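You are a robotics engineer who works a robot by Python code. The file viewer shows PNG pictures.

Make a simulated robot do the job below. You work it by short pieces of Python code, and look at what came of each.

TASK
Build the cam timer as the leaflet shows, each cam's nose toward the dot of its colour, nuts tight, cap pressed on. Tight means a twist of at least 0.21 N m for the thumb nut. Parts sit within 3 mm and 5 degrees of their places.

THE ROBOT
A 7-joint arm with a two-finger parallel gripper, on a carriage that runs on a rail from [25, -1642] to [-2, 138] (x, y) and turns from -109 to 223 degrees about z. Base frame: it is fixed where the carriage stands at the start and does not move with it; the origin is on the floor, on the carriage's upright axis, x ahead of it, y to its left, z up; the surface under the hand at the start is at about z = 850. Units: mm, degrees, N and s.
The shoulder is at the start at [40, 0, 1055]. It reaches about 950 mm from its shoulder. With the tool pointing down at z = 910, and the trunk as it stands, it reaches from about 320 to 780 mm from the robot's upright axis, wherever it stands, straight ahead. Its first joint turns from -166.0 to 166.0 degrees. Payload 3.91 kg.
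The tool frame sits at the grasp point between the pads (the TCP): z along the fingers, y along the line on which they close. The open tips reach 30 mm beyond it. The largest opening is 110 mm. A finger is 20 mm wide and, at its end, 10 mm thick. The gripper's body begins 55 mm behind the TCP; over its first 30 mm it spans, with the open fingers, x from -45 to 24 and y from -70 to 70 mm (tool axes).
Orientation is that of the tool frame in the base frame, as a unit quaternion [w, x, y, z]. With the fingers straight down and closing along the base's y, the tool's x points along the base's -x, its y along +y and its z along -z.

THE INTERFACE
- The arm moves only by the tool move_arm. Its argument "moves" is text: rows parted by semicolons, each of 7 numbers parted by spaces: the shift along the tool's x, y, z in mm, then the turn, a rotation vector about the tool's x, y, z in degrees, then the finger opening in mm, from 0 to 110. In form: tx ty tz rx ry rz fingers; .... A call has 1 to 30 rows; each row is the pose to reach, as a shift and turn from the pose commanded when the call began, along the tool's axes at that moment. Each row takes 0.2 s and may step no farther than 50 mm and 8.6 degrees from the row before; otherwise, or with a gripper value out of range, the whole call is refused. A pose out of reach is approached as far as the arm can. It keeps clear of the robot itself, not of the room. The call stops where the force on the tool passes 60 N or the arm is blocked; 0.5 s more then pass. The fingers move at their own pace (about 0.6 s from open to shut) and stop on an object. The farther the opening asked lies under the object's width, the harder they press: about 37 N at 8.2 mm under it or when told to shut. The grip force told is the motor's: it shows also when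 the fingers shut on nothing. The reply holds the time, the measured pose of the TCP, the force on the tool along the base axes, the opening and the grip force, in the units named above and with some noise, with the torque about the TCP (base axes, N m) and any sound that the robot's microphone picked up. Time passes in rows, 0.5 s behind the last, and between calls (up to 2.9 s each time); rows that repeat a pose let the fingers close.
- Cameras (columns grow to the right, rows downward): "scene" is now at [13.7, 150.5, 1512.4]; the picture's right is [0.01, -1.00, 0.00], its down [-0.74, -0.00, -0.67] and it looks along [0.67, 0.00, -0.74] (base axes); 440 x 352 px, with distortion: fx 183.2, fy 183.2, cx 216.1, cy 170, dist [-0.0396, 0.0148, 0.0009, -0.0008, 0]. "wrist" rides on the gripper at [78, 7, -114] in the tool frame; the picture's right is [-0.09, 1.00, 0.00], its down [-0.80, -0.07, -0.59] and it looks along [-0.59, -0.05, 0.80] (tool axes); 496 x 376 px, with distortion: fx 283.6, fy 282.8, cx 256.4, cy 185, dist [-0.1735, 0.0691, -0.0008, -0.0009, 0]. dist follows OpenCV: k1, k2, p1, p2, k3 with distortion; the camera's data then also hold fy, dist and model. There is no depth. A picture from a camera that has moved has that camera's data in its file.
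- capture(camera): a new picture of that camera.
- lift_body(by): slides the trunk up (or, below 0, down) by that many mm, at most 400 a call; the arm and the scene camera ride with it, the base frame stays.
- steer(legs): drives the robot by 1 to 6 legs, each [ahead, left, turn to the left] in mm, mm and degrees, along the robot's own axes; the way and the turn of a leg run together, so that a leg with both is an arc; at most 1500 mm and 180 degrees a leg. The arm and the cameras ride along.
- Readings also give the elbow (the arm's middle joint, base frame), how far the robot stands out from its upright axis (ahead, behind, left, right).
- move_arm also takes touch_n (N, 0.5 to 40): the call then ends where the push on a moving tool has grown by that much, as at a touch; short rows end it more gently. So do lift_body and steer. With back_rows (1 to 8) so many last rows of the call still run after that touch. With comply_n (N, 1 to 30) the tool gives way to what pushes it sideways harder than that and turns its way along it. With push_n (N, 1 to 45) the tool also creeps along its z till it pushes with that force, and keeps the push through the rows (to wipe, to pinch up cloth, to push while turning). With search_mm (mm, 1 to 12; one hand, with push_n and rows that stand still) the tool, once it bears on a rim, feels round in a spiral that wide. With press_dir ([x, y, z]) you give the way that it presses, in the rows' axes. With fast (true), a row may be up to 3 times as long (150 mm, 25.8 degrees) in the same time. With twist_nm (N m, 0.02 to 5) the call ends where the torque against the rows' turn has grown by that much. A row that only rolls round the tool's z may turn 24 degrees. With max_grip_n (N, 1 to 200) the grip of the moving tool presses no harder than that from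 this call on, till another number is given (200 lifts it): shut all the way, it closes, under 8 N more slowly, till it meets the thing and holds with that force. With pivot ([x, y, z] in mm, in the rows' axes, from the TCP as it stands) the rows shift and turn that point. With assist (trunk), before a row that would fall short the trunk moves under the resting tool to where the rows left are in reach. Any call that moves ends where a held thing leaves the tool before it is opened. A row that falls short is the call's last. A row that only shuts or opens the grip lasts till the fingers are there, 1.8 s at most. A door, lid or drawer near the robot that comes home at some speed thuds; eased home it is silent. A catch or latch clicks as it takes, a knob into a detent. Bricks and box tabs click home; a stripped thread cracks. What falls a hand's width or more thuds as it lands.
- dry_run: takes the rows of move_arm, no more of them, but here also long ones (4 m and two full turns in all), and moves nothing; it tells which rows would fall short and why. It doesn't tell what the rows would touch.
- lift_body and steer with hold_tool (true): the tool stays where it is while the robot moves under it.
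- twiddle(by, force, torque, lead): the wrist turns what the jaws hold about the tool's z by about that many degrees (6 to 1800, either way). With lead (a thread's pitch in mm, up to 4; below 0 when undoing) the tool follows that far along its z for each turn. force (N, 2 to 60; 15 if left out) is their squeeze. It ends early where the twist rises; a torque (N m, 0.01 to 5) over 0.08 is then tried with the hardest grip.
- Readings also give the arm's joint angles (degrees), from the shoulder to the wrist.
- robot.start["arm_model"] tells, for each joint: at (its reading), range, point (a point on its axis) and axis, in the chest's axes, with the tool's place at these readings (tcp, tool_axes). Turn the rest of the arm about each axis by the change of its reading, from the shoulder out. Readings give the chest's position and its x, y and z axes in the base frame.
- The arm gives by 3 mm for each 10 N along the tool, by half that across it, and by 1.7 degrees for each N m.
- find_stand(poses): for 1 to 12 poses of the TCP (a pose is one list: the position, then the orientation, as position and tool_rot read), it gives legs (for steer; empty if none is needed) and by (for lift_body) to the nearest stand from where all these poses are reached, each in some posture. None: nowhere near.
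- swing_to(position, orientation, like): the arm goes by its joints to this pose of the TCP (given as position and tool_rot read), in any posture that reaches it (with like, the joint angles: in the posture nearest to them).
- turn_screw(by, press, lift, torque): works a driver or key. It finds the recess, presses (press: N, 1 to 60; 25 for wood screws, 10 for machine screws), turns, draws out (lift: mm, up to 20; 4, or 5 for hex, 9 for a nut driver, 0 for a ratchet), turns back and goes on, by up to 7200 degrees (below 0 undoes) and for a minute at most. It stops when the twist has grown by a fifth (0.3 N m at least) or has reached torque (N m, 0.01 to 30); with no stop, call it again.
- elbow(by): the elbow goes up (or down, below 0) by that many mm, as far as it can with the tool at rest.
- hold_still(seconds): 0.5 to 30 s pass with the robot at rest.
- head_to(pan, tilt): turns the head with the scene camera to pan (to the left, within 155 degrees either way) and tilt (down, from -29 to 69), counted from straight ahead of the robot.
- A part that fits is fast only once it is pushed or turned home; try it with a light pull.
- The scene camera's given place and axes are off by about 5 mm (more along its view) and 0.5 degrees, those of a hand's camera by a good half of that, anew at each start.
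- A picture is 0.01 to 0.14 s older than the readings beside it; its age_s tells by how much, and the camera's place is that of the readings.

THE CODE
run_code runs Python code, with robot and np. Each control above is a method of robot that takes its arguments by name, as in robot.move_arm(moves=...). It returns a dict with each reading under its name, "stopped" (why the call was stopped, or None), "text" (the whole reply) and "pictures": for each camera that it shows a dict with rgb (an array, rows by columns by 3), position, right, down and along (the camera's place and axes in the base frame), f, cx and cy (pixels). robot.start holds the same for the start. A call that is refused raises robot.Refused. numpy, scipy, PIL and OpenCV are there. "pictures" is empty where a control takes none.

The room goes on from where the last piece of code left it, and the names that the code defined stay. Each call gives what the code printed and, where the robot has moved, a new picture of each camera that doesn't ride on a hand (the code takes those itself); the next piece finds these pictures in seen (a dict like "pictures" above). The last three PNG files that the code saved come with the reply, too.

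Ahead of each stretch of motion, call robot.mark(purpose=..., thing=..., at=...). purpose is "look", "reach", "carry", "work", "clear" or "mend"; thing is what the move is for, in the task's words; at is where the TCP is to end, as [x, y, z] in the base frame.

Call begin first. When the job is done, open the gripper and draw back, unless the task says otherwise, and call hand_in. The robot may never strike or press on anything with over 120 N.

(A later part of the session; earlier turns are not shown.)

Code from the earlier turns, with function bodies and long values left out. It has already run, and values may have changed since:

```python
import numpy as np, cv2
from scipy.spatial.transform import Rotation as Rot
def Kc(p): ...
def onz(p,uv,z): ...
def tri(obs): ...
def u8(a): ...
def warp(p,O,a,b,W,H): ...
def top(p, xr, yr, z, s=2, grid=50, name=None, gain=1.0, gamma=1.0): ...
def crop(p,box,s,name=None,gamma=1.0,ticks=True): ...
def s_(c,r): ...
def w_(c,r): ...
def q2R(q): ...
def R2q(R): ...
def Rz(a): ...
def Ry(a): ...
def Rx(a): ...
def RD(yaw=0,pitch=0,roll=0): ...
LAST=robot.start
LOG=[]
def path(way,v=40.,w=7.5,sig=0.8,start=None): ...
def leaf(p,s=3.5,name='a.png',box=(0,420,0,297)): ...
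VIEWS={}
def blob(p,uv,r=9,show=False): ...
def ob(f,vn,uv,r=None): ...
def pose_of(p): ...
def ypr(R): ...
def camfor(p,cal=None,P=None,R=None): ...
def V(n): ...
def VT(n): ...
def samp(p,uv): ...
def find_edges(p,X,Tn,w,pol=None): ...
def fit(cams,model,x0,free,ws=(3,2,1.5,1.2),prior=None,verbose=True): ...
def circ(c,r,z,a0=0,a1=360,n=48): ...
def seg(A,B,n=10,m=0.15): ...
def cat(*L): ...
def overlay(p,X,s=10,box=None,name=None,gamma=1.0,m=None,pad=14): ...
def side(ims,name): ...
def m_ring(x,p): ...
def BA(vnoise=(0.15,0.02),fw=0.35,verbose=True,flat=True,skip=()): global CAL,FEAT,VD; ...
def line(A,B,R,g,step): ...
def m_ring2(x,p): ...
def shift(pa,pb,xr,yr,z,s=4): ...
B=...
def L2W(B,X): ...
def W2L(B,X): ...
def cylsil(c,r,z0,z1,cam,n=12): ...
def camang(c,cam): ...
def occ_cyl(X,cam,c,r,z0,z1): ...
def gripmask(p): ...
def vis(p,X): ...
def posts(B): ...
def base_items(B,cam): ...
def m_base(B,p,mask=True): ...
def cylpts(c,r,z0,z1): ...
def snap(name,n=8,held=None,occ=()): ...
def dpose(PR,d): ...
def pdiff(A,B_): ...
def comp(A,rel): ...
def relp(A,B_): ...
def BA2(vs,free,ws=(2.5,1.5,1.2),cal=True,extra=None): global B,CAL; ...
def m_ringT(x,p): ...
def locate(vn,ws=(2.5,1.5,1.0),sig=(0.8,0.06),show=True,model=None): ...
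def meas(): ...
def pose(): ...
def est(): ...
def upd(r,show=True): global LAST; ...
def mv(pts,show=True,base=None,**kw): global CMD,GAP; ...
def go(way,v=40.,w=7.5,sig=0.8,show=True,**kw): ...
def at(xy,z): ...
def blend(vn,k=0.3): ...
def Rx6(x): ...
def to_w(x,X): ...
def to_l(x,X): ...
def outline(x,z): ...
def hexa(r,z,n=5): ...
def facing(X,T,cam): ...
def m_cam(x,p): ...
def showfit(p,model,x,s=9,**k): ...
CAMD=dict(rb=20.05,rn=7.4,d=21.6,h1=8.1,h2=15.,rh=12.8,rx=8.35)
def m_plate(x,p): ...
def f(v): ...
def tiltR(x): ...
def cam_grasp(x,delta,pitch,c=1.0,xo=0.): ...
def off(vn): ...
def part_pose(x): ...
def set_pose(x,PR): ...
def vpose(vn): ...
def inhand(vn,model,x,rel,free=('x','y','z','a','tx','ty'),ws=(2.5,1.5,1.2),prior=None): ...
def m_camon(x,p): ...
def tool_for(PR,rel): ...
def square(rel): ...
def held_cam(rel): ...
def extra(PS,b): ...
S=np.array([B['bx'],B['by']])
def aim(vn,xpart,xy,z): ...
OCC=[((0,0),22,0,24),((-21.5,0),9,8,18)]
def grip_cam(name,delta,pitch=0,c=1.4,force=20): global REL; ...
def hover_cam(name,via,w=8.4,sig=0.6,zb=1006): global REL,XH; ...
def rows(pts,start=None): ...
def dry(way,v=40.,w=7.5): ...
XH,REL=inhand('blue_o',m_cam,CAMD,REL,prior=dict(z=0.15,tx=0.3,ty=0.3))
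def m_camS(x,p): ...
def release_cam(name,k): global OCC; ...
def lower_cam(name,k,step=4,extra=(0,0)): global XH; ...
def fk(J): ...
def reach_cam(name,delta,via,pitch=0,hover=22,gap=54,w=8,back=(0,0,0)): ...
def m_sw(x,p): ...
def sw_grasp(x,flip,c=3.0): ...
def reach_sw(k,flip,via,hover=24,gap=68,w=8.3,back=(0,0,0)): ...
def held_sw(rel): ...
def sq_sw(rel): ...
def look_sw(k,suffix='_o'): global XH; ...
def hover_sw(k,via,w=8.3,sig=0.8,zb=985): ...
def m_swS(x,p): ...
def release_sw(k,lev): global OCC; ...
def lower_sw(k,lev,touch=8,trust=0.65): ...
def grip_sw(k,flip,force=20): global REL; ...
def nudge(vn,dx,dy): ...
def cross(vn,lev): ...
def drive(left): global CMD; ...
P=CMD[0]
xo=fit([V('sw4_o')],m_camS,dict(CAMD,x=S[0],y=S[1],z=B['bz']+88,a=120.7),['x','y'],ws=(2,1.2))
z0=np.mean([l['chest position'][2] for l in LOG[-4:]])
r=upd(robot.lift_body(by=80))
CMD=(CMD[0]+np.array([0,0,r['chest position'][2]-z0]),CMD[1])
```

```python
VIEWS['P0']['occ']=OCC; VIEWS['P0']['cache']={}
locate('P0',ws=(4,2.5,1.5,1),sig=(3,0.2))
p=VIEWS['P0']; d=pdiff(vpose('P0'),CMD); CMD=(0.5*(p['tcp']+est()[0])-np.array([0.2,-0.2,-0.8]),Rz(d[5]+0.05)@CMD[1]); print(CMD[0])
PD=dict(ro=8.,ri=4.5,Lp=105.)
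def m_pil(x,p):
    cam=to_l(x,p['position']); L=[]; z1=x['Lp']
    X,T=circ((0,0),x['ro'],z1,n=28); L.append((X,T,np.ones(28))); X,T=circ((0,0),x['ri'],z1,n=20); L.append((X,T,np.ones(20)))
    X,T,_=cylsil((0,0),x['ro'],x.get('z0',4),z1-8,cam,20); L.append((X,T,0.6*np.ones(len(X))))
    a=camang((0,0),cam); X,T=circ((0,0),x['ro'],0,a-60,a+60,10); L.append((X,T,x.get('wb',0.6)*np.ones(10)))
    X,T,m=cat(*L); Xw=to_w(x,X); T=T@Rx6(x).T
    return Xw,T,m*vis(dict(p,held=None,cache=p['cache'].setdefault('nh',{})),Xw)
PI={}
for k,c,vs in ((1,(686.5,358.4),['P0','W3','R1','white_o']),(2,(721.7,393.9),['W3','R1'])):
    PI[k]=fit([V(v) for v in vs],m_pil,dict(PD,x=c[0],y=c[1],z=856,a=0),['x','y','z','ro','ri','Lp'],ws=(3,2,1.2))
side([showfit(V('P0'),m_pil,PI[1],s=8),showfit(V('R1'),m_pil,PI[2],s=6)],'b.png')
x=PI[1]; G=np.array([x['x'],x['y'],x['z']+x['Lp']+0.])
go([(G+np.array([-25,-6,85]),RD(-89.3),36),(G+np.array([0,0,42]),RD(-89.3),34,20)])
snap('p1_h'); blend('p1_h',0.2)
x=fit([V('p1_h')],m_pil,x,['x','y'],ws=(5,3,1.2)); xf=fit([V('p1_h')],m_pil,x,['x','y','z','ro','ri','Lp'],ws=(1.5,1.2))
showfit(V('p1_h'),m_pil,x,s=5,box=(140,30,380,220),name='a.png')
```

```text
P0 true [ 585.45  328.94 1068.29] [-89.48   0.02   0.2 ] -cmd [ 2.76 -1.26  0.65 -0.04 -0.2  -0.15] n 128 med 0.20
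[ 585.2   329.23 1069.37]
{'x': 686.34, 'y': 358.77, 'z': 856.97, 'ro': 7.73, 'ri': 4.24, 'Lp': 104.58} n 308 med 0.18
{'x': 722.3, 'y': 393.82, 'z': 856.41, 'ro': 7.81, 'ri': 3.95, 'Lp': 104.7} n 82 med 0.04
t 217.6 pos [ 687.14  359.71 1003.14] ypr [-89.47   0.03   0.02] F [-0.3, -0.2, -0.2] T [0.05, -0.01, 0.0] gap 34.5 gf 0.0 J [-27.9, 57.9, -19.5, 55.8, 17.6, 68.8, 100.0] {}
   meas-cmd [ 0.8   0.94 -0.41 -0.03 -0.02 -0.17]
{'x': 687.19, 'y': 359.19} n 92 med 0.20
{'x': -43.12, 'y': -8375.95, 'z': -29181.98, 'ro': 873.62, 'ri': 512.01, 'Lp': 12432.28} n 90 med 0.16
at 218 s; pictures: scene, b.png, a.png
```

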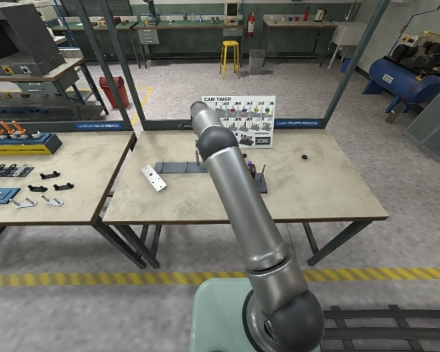

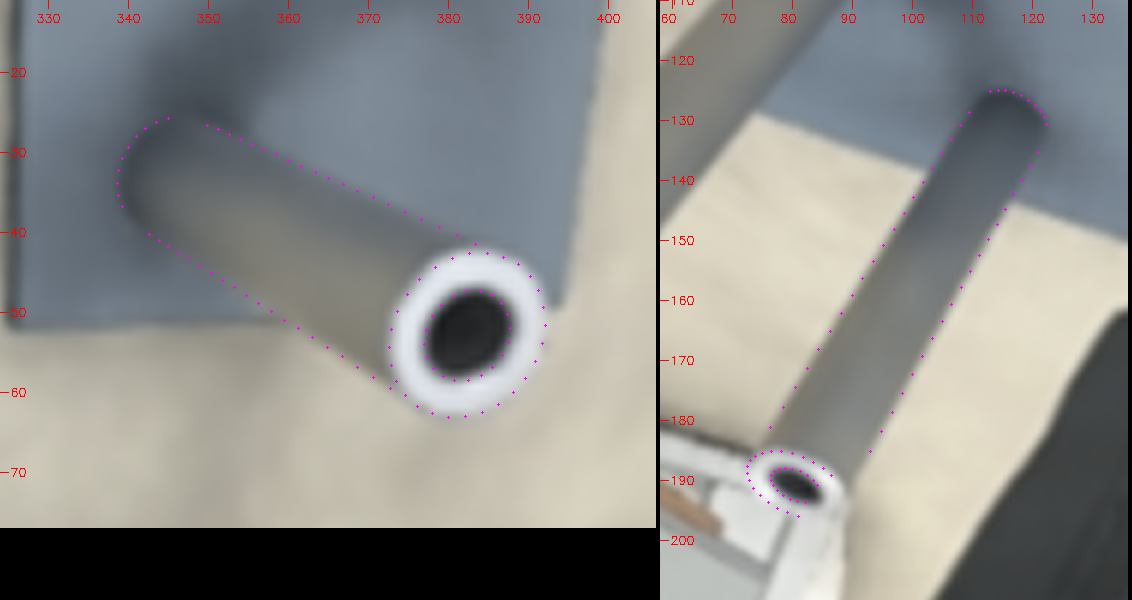

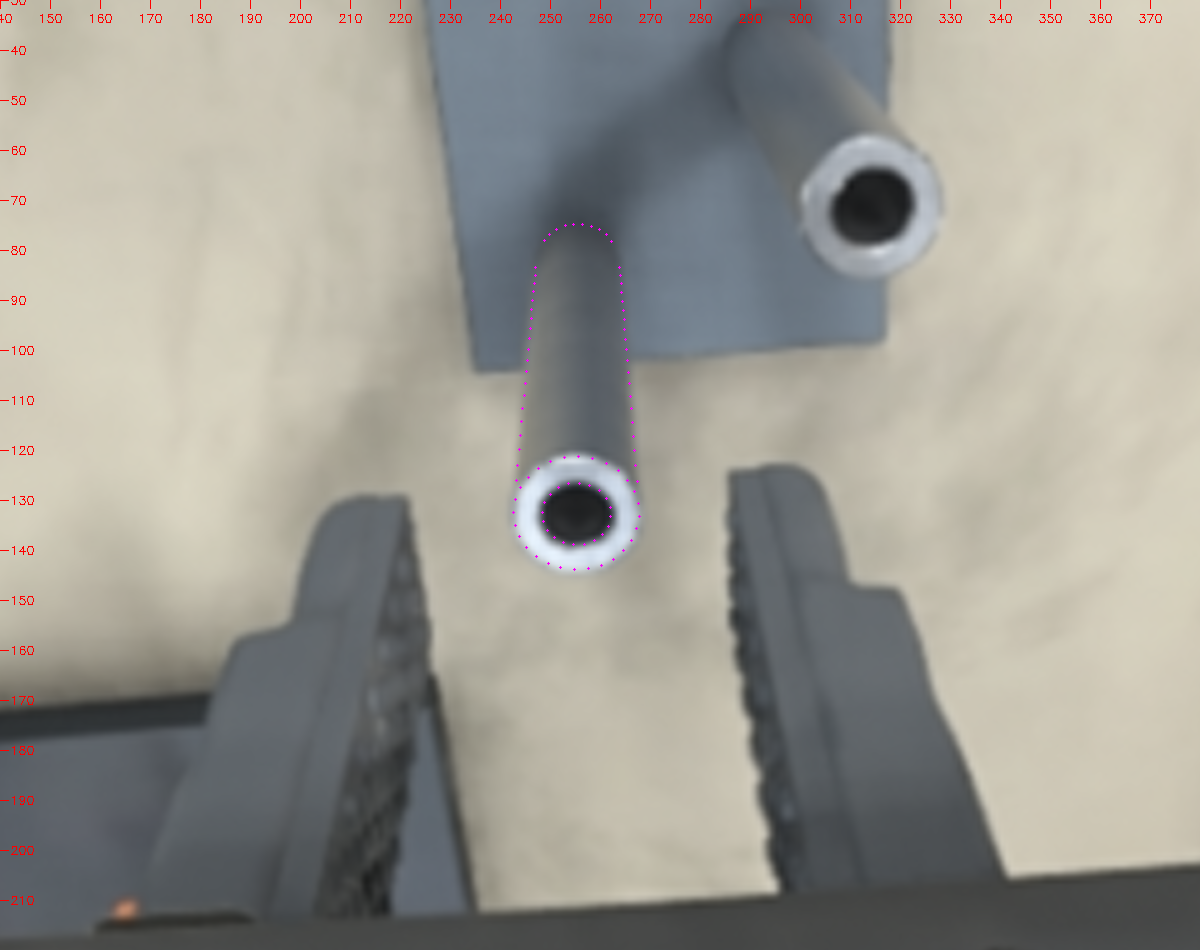

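```python
PD.update(ro=7.85,ri=4.45,Lp=104.7)
def grip_pil(k,vh):
    global REL
    x=fit([V(vh)],m_pil,dict(PI[k],**PD,z=856.7),['x','y'],ws=(3,1.5,1.2)); RG=CMD[1]
    G=np.array([x['x'],x['y'],x['z']+x['Lp']+1.0])+off(vh)
    pts=path([(G,RG,26)],v=12,sig=0.6,start=CMD); mv(pts+[pts[-1],(G,RG,0),(G,RG,0)],max_grip_n=20)
    vg='p%d_g'%k; snap(vg); blend(vg,0.2); p=VIEWS[vg]; p['tcp']=0.5*(p['tcp']+G-off(vh))
    y=fit([V(vg)],m_pil,dict(x,tx=0,ty=0),['x','y','tx','ty'],ws=(3,2,1.2)); REL=relp(vpose(vg),part_pose(y)); print('REL',REL[0],REL[1][:,2])
    showfit(V(vg),m_pil,y,s=5,box=(140,30,380,220),name='b.png'); assert 14<LAST['finger_gap']<16.5
grip_pil(1,'p1_h')
robot.mark(purpose='carry',thing='pillar',at=[586.4,239.5,973])
r=mv(path([(CMD[0]+np.array([0,0,50]),CMD[1],0)],v=14,sig=0.7,start=CMD))
snap('p1_l'); blend('p1_l',0.2)
y,r2=inhand('p1_l',m_pil,PD,REL,free=('x','y','tx','ty')); showfit(V('p1_l'),m_pil,y,s=5,box=(140,30,380,220),name='a.png')
```

```text
{'x': 687.16, 'y': 359.09} n 93 med 0.13
t 220.3 pos [685.95 357.49 962.12] ypr [-89.49   0.02   0.13] F [-0.3, -1.0, -0.5] T [0.04, 0.0, -0.07] gap 15.5 gf 17.0 J [-27.6, 60.5, -18.9, 57.4, 18.1, 64.6, 99.4] {'mean force': [-0.04, 0.05, -0.03]}
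   meas-cmd [-0.58 -0.85 -0.61 -0.02 -0.13 -0.19]
{'x': 686.7, 'y': 359.61, 'tx': -0.1, 'ty': 0.02} n 55 med 0.14
REL [  1.26  -0.08 105.62] [ 0.  0. -1.]
t 221.8 pos [ 686.09  357.93 1012.26] ypr [-89.5   -0.03   0.15] F [-0.1, -0.1, -0.5] T [0.03, -0.03, 0.01] gap 15.5 gf 17.3 J [-27.7, 57.2, -19.4, 55.5, 17.3, 69.6, 100.0] {}
   meas-cmd [-0.43 -0.41 -0.47  0.03 -0.15 -0.2 ]
{'x': 686.29, 'y': 359.33, 'tx': -0.03, 'ty': 0.04} n 62 med 0.09
  in hand [  1.28  -0.1  105.62] change [ 0.02 -0.02 -0.    0.04  0.04  0.  ]
at 222 s; pictures: scene, b.png, a.png
```

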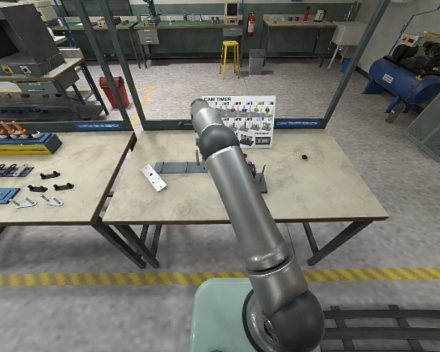

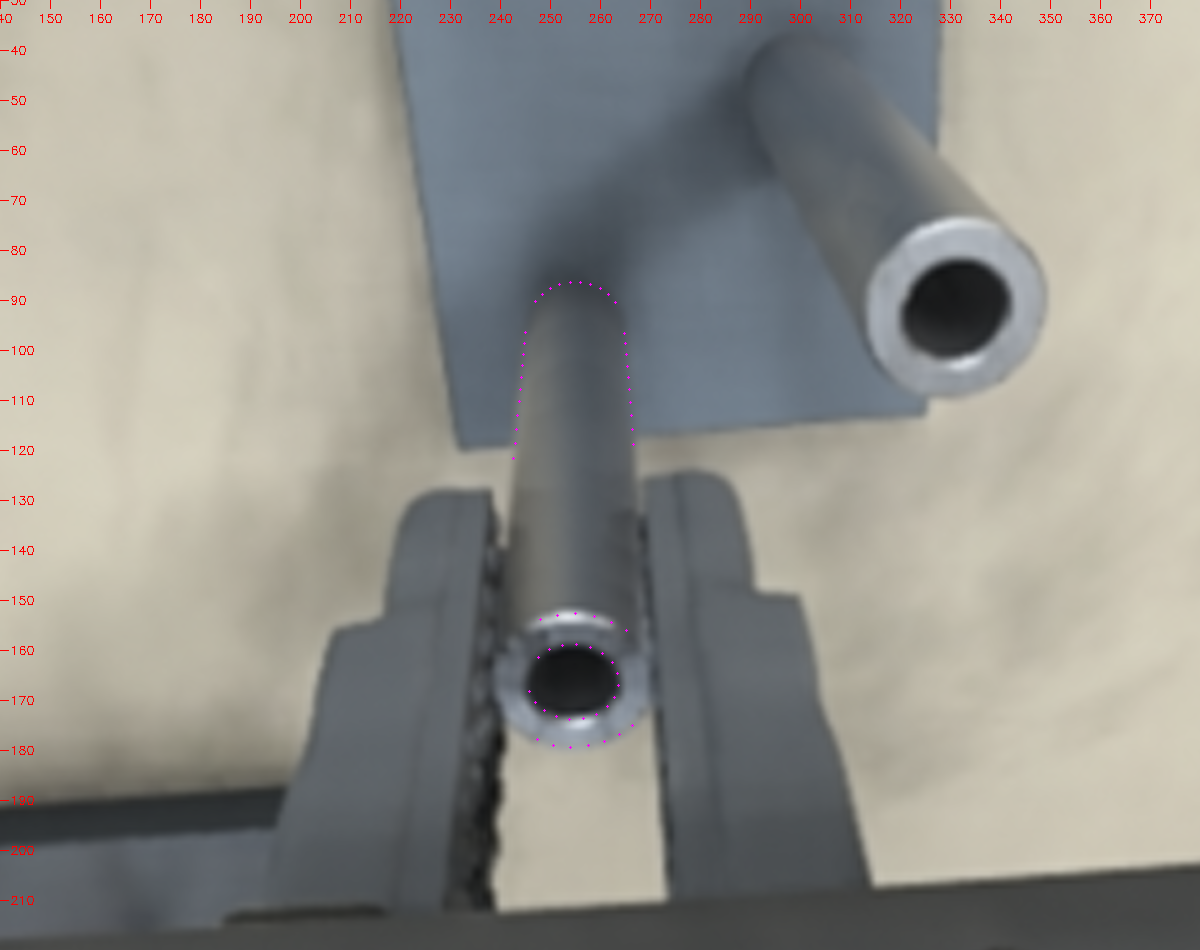

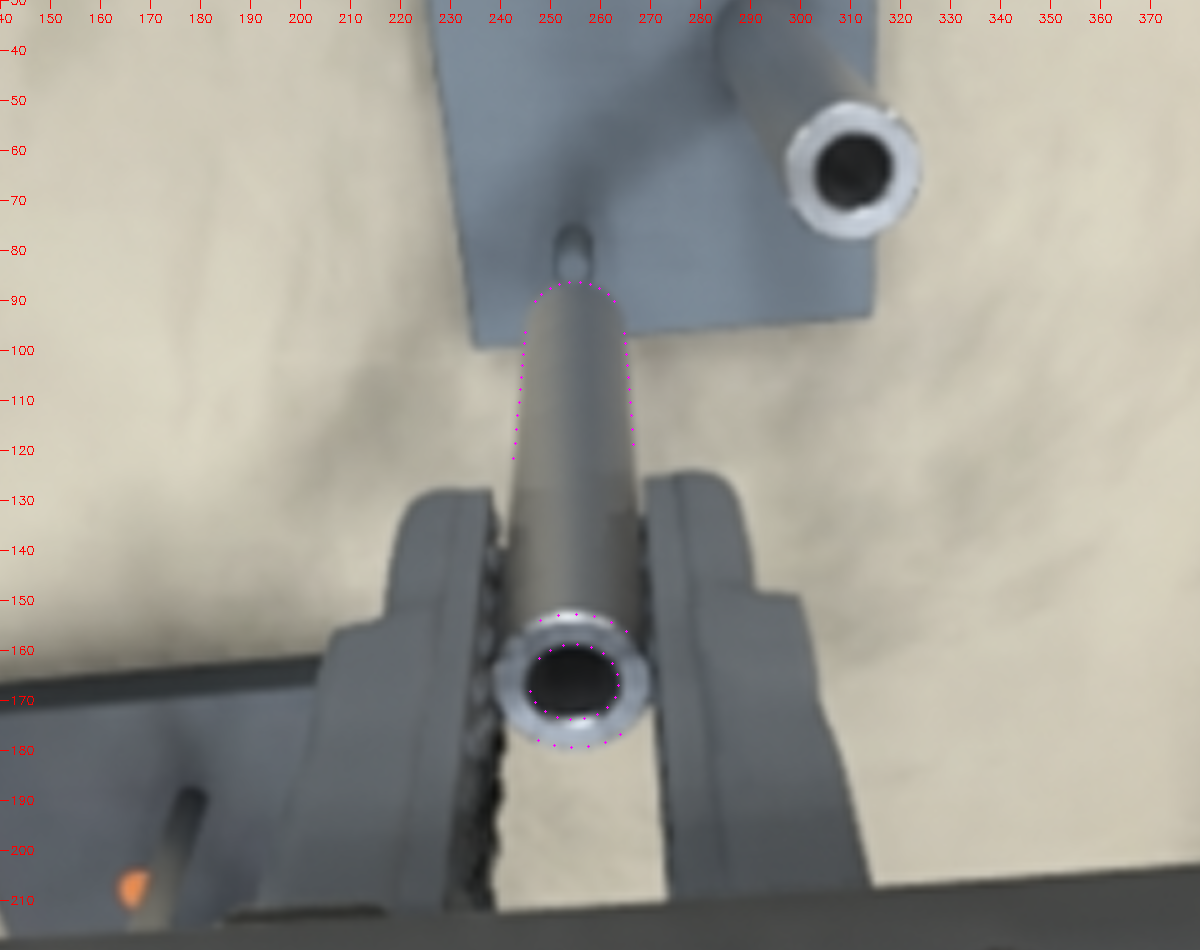

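```python
REL=r2
STUD=dict(R=L2W(B,[0,B['sR'],0])[:2],L=L2W(B,[0,B['sL'],0])[:2]); print(STUD)
def held_pil(rel): return cylpts((0,0),9,0,105)@rel[1].T+rel[0]
def hover_pil(k,sd,via):
    global XH
    Rp=CMD[1]; n=Rp@REL[1][:,2]; Rp=Rot.from_rotvec(np.cross(n,[0,0,1.])).as_matrix()@Rp
    Pp=at(STUD[sd],994)-Rp@REL[0]+np.array([0,0,0.8]); way=via(Pp,Rp)+[(Pp,Rp,0,8)]; assert dry(way)
    robot.mark(purpose='carry',thing='pillar',at=at(Pp,972).tolist())
    go(way); vn='p%d_o'%k; snap(vn,held=held_pil(REL),occ=OCC); locate(vn,ws=(4,2.5,1.5,1))
    XH,_=inhand(vn,m_pil,dict(PD,wb=0),REL,free=('x','y'),ws=(1.5,1.2)); XH['vn']=vn
    print('off stud',XH['x']-STUD[sd][0],XH['y']-STUD[sd][1],'z',XH['z'],'tilt',XH['tx'],XH['ty'])
    X,T,m=m_base(B,V(vn)); X2,_,m2=m_pil(XH,V(vn)); overlay(V(vn),np.vstack([X,X2]),s=6,box=(130,0,390,190),m=np.r_[m,m2],name='a.png',gamma=0.8)
hover_pil(1,'R',lambda Pp,Rp:[([665,325,1100],Rp,0),([620,215,1128],Rp,0),(Pp+np.array([3,12,24]),Rp,0)])
```

```text
{'R': array([588.59,  69.4 ]), 'L': array([586.41, 239.52])}
every row is in reach
t 225.0 pos [ 587.93   67.5  1100.14] ypr [-89.48  -0.02   0.3 ] F [0.3, -0.4, -0.8] T [0.0, 0.01, -0.02] gap 15.5 gf 16.9 J [-10.0, 31.4, -24.2, 89.1, 14.0, 62.3, 71.6] {}
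   meas-cmd [-0.48 -0.52 -0.27 -0.03 -0.14 -0.18]
p1_o true [ 588.75   67.46 1099.79] [-89.36  -0.07   0.23] -cmd [ 0.34 -0.56 -0.62  0.02 -0.07 -0.06] n 69 med 0.30
{'x': 589.01, 'y': 68.94} n 51 med 0.14
  in hand [  1.35  -0.15 105.62] change [ 0.07 -0.05 -0.    0.   -0.    0.  ]
off stud 0.4224770132506137 -0.4654041561987441 z 994.1760307186856 tilt 0.01548524588936263 -0.06815736287686487
at 225 s; pictures: scene, a.png
```

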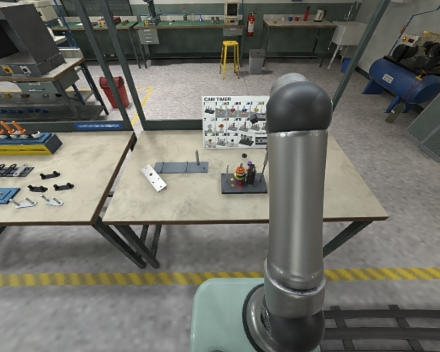

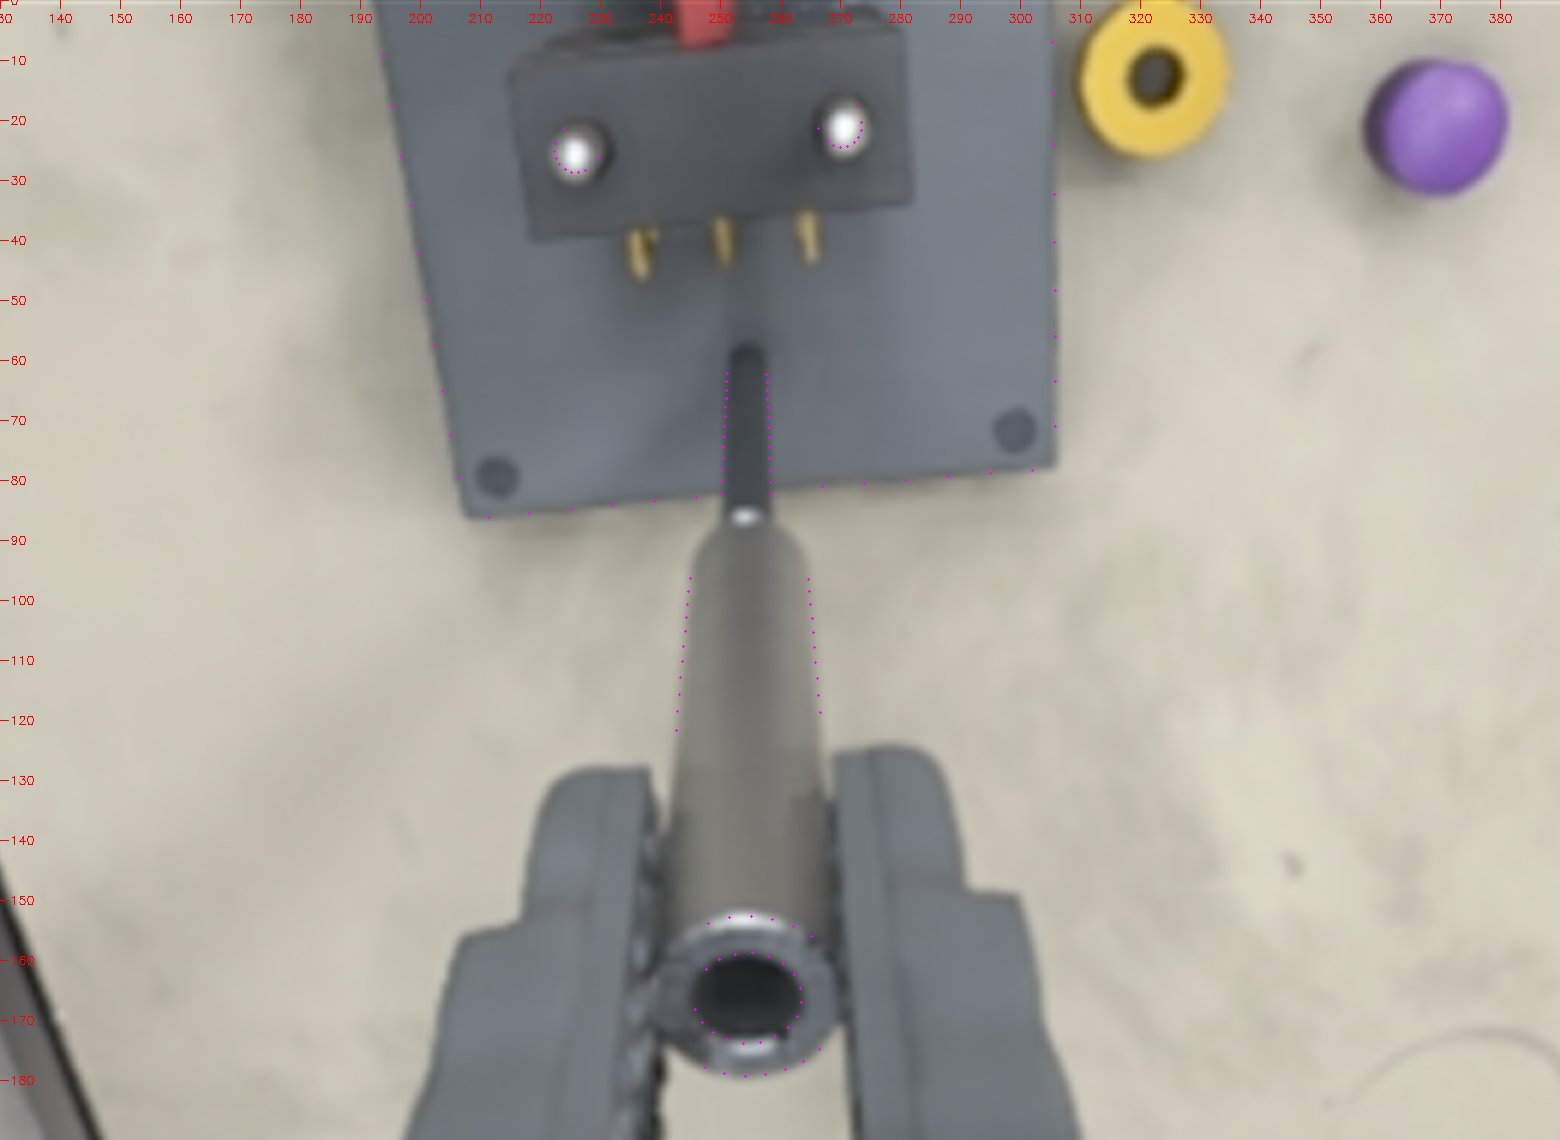

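```python
def lower_pil(k,sd,E=(0,-0.4,0)):
    global OCC
    p=VIEWS[XH['vn']]; Rp=CMD[1]; zend=B['bz']+1.0
    d=at(STUD[sd]-np.array([XH['x'],XH['y']]),0); e=(p['tcp']-p['cmd'][0]-np.array(E))*np.array([1,1,0])
    f=lambda z: p['cmd'][0]+d+np.array([0,0,z-XH['z']])+e*np.interp(z,[930,983,992],[0.8,0.3,0.15])
    zs=[991,988.5,986.5,984.5,982,979]+list(np.linspace(979,zend,24)[1:])
    r=mv([(f(z),Rp,0) for z in zs],touch_n=8)
    vn='p%d_d'%k; snap(vn,held=held_pil(REL),occ=OCC); locate(vn)
    XD=set_pose(PD,comp(vpose(vn),REL)); print('off',XD['x']-STUD[sd][0],XD['y']-STUD[sd][1],'above seat',XD['z']-B['bz'])
    showfit(V(vn),m_pil,XD,s=5,box=(140,30,380,220),name='a.png',gamma=0.8)
    return r
def release_pil(k,sd):
    global OCC
    robot.mark(purpose='clear',thing='pillar',at=at(CMD[0],1040).tolist())
    mv([(CMD[0],CMD[1],28)]); OCC=OCC+[((0,B['s'+sd]),10,0,105)]
    vn='p%d_r'%k; snap(vn,occ=OCC); locate(vn); crop(V(vn),(140,30,380,220),5,'b.png',gamma=0.8)
r=lower_pil(1,'R')
if not r['stopped']: release_pil(1,'R')
```

```text
t 231.3 pos [588.48  68.53 972.28] ypr [-89.52  -0.04   0.22] F [0.6, -1.4, -0.5] T [0.0, -0.01, -0.02] gap 15.5 gf 17.4 J [-7.7, 41.1, -20.6, 94.9, 18.5, 47.1, 68.3] {}
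   meas-cmd [ 0.22  0.17 -0.8  -0.01 -0.06 -0.22]
p1_d true [588.3   67.86 972.34] [-89.37  -0.06   0.19] -cmd [ 0.04 -0.49 -0.75  0.01 -0.03 -0.07] n 42 med 0.26
off -0.05381974022338909 -0.14164410741106792 above seat 0.8770324311652757
t 231.9 pos [588.48  68.64 972.18] ypr [-89.51  -0.04   0.22] F [0.2, -0.4, 0.4] T [-0.01, -0.01, 0.05] gap 28.4 gf 0.1 J [-7.7, 41.1, -20.6, 94.9, 18.5, 47.1, 68.3] {'mean force': [0.31, -0.22, 0.19]}
   meas-cmd [ 0.22  0.28 -0.91 -0.01 -0.06 -0.21]
p1_r true [588.32  67.96 972.21] [-89.36  -0.06   0.19] -cmd [ 0.06 -0.4  -0.88  0.01 -0.03 -0.06] n 40 med 0.25
at 232 s; pictures: scene, a.png, b.png
```

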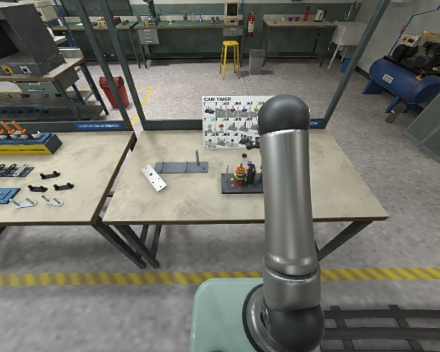

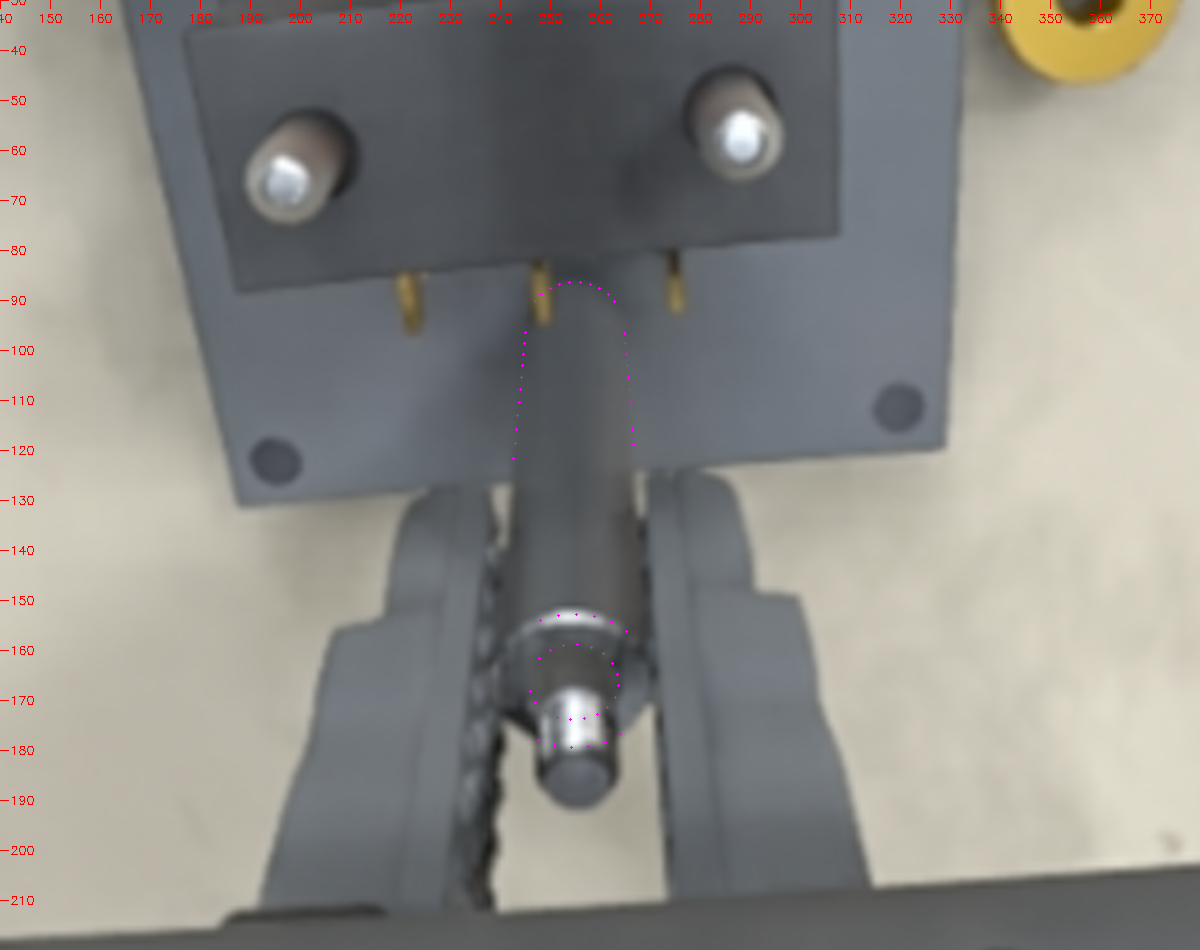

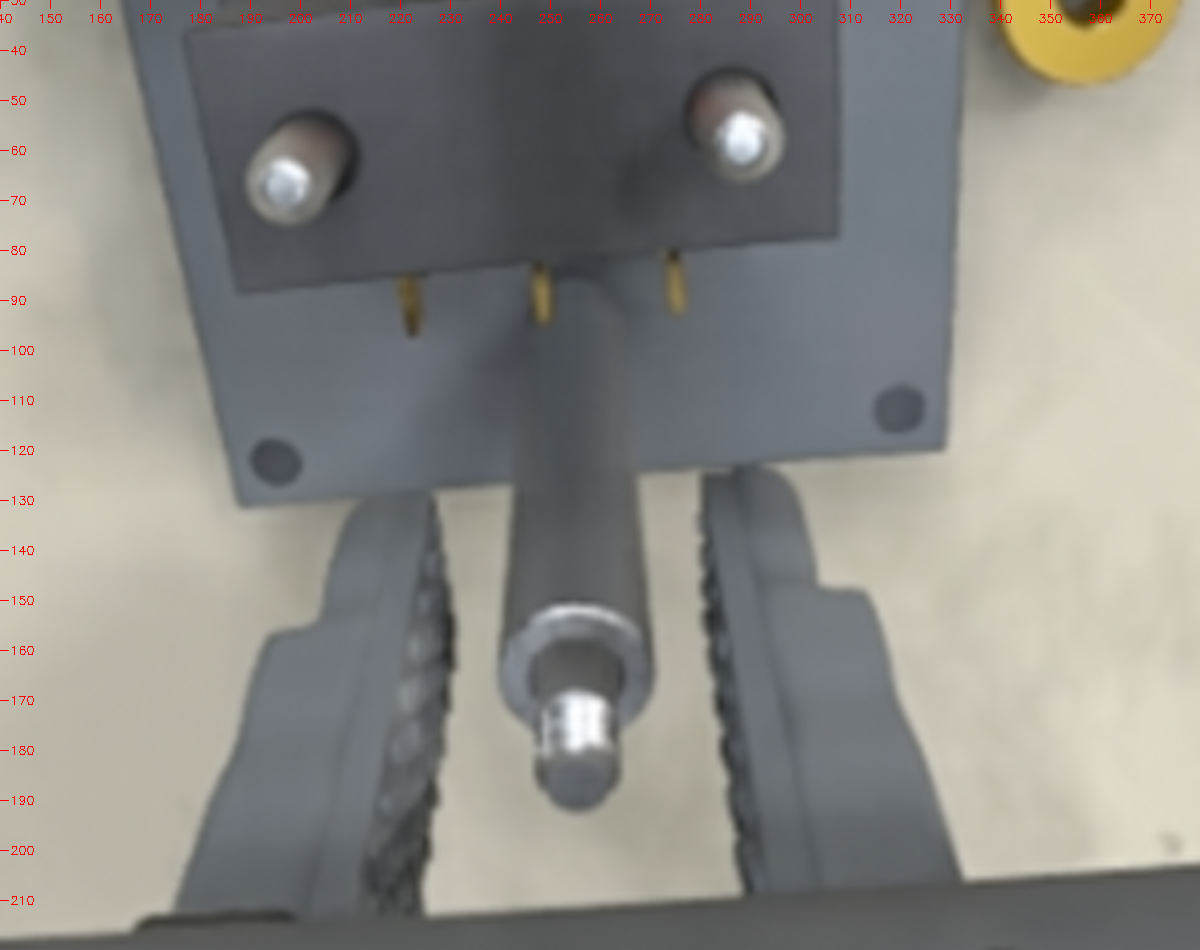

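```python
x=dict(PI[2],**PD,z=856.7); G=np.array([x['x'],x['y'],x['z']+x['Lp']+0.]); Rp=RD(-89.3)
way=[(at(CMD[0],1045),CMD[1],30),([640,210,1060],Rp,34),(G+np.array([-18,-20,80]),Rp,34),(G+np.array([0,0,42]),Rp,34,20)]
assert dry(way)
robot.mark(purpose='reach',thing='pillar',at=G.tolist())
go(way); snap('p2_h'); blend('p2_h',0.2)
PI[2]=fit([V('p2_h')],m_pil,x,['x','y'],ws=(5,3,1.2)); showfit(V('p2_h'),m_pil,PI[2],s=5,box=(140,30,380,220),name='a.png')
```

```text
every row is in reach
t 235.4 pos [ 722.76  393.57 1002.6 ] ypr [-89.51   0.04   0.13] F [0.1, -0.2, 0.2] T [0.03, -0.01, 0.01] gap 33.5 gf 0.1 J [-25.3, 70.2, -18.6, 30.0, 17.6, 81.0, 105.3] {}
   meas-cmd [ 0.46 -0.25 -0.8  -0.04 -0.13 -0.21]
{'x': 721.45, 'y': 393.99} n 86 med 0.15
at 235 s; pictures: scene, a.png
```

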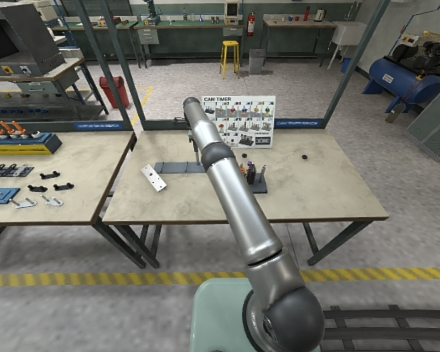

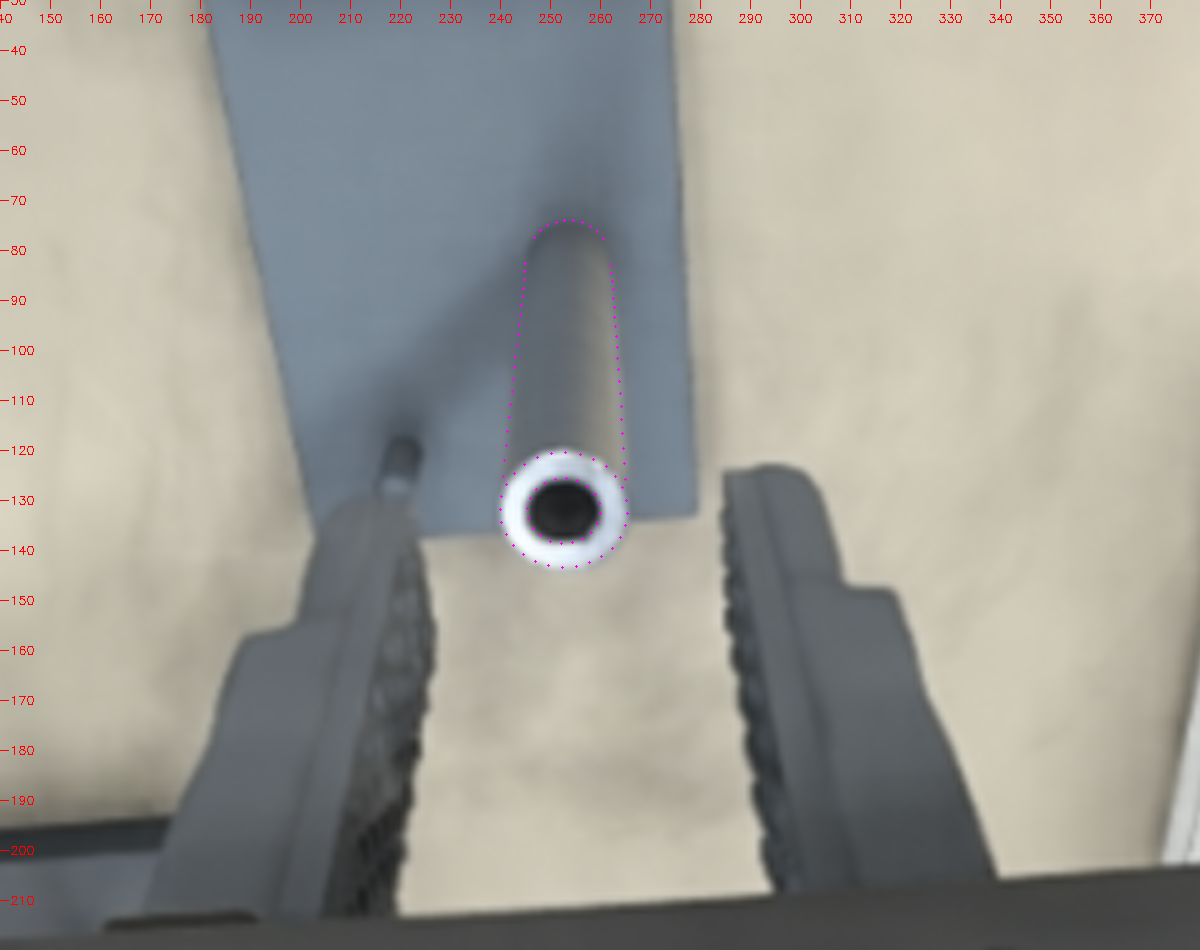

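```python
grip_pil(2,'p2_h')
P=CMD[0]
hover_pil(2,'L',lambda Pp,Rp:[(P+np.array([0,0,55]),Rp,0,15),([675,345,1095],Rp,0),([605,262,1122],Rp,0),(Pp+np.array([2,2,12]),Rp,0)])
```

```text
{'x': 721.45, 'y': 393.99} n 86 med 0.15
t 238.0 pos [721.22 394.47 962.44] ypr [-89.53   0.     0.1 ] F [0.5, -0.6, 0.3] T [0.02, -0.02, -0.03] gap 15.3 gf 18.0 J [-25.9, 71.7, -18.2, 33.7, 17.7, 76.1, 104.8] {'mean force': [0.26, -0.11, 0.23]}
   meas-cmd [ 0.14  0.28 -0.6  -0.   -0.1  -0.23]
{'x': 721.87, 'y': 394.42, 'tx': -0.08, 'ty': -0.15} n 52 med 0.13
REL [  0.22   0.4  105.78] [ 0. -0. -1.]
every row is in reach
t 241.0 pos [ 586.    240.37 1101.99] ypr [-89.45   0.     0.12] F [-0.2, -0.2, 0.4] T [0.03, -0.01, 0.0] gap 15.2 gf 18.3 J [-27.7, 31.8, -24.1, 88.3, 14.0, 62.8, 89.6] {}
   meas-cmd [-0.12  1.21  1.41 -0.08 -0.18 -0.15]
p2_o true [ 586.82  240.13 1100.58] [-89.34  -0.08   0.03] -cmd [ 0.7   0.98 -0.   -0.   -0.09 -0.04] n 126 med 0.19
{'x': 587.08, 'y': 240.38} n 47 med 0.25
  in hand [  0.1    0.21 105.78] change [-0.11 -0.19 -0.    0.    0.    0.  ]
off stud 0.6729683277161485 0.8592513722873605 z 994.7964464900588 tilt -0.0015440467041103736 -0.0895699680409116
at 241 s; pictures: scene, b.png, a.png
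```

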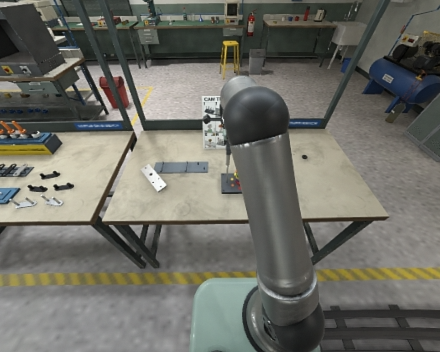

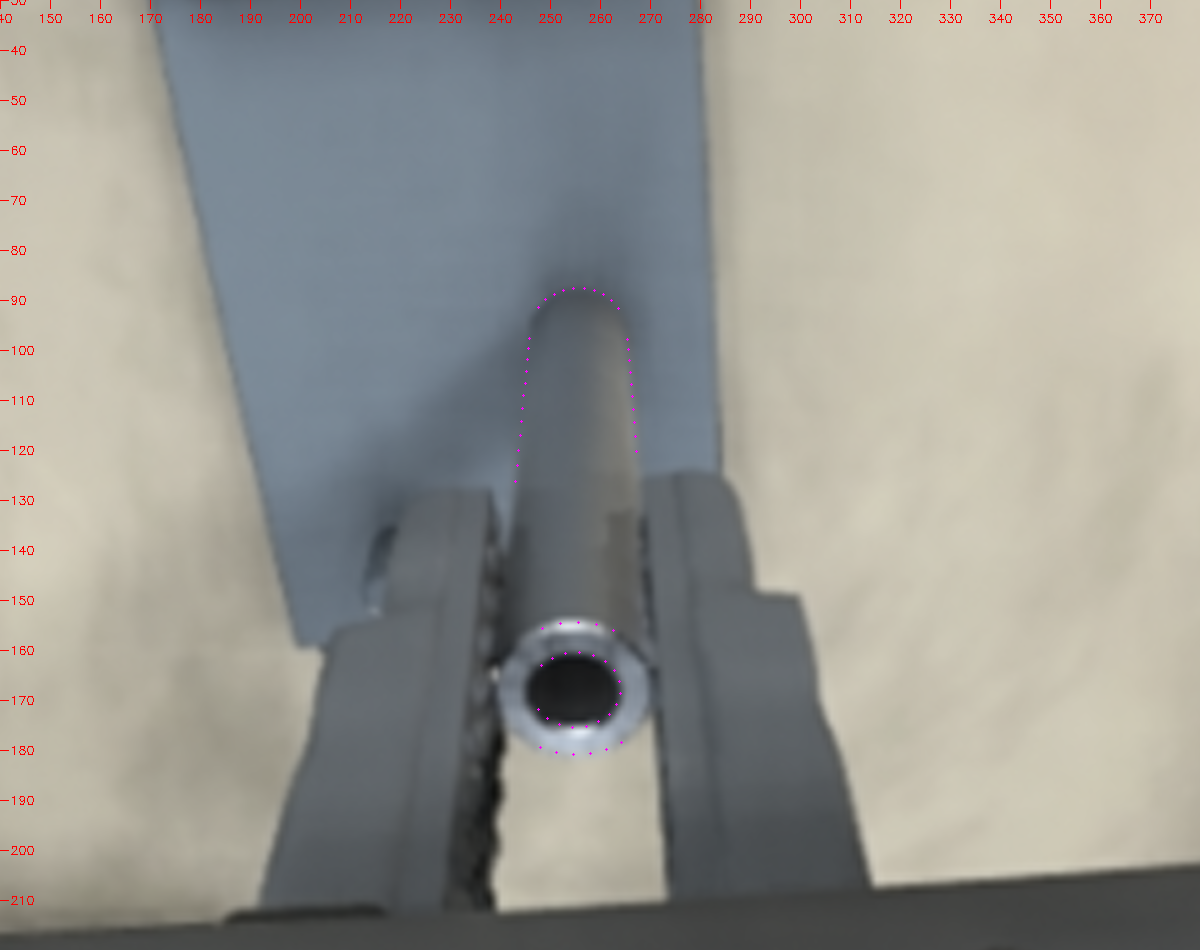

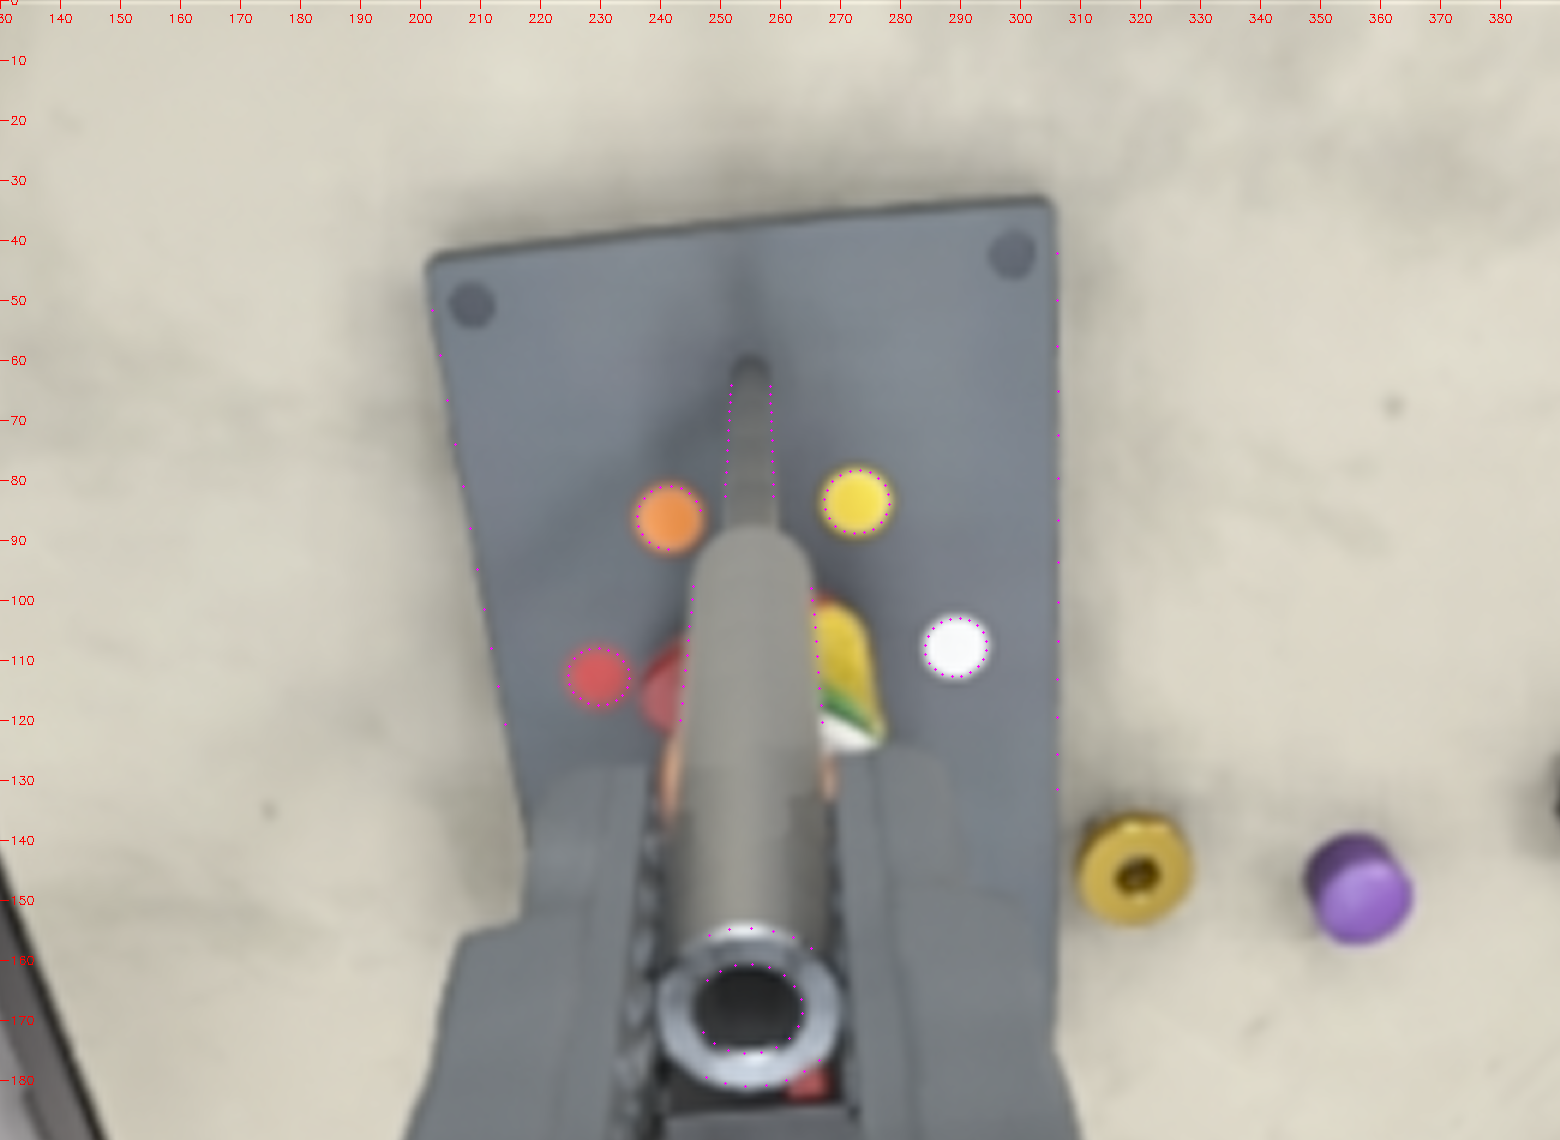

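```python
r=lower_pil(2,'L',E=(0.1,0.2,0))
if not r['stopped']: release_pil(2,'L')
```

```text
t 247.1 pos [586.48 239.07 972.23] ypr [-89.5   -0.09  -0.03] F [0.3, -0.2, 1.6] T [0.04, 0.03, 0.02] gap 15.2 gf 18.2 J [-25.3, 41.5, -20.6, 94.1, 18.4, 47.7, 86.2] {}
   meas-cmd [ 0.55  0.16 -0.4   0.01 -0.03 -0.2 ]
p2_d true [586.6  239.31 971.6 ] [-89.35  -0.08  -0.04] -cmd [ 0.67  0.39 -1.03  0.01 -0.02 -0.05] n 26 med 0.33
off 0.5200489822150303 0.1649431004246935 above seat -0.0267421951984943
t 247.7 pos [586.11 239.04 971.3 ] ypr [-89.49  -0.07  -0.04] F [-1.3, 0.3, -0.2] T [-0.01, 0.04, 0.01] gap 28.5 gf 0.0 J [-25.3, 41.7, -20.6, 94.1, 18.4, 47.6, 86.2] {'mean force': [-0.05, -0.2, 0.3]}
   meas-cmd [ 0.18  0.12 -1.32 -0.01 -0.02 -0.19]
p2_r true [586.51 239.67 970.88] [-89.35  -0.09  -0.03] -cmd [ 0.58  0.75 -1.74  0.01 -0.03 -0.05] n 37 med 0.32
at 248 s; pictures: scene, a.png, b.png
```

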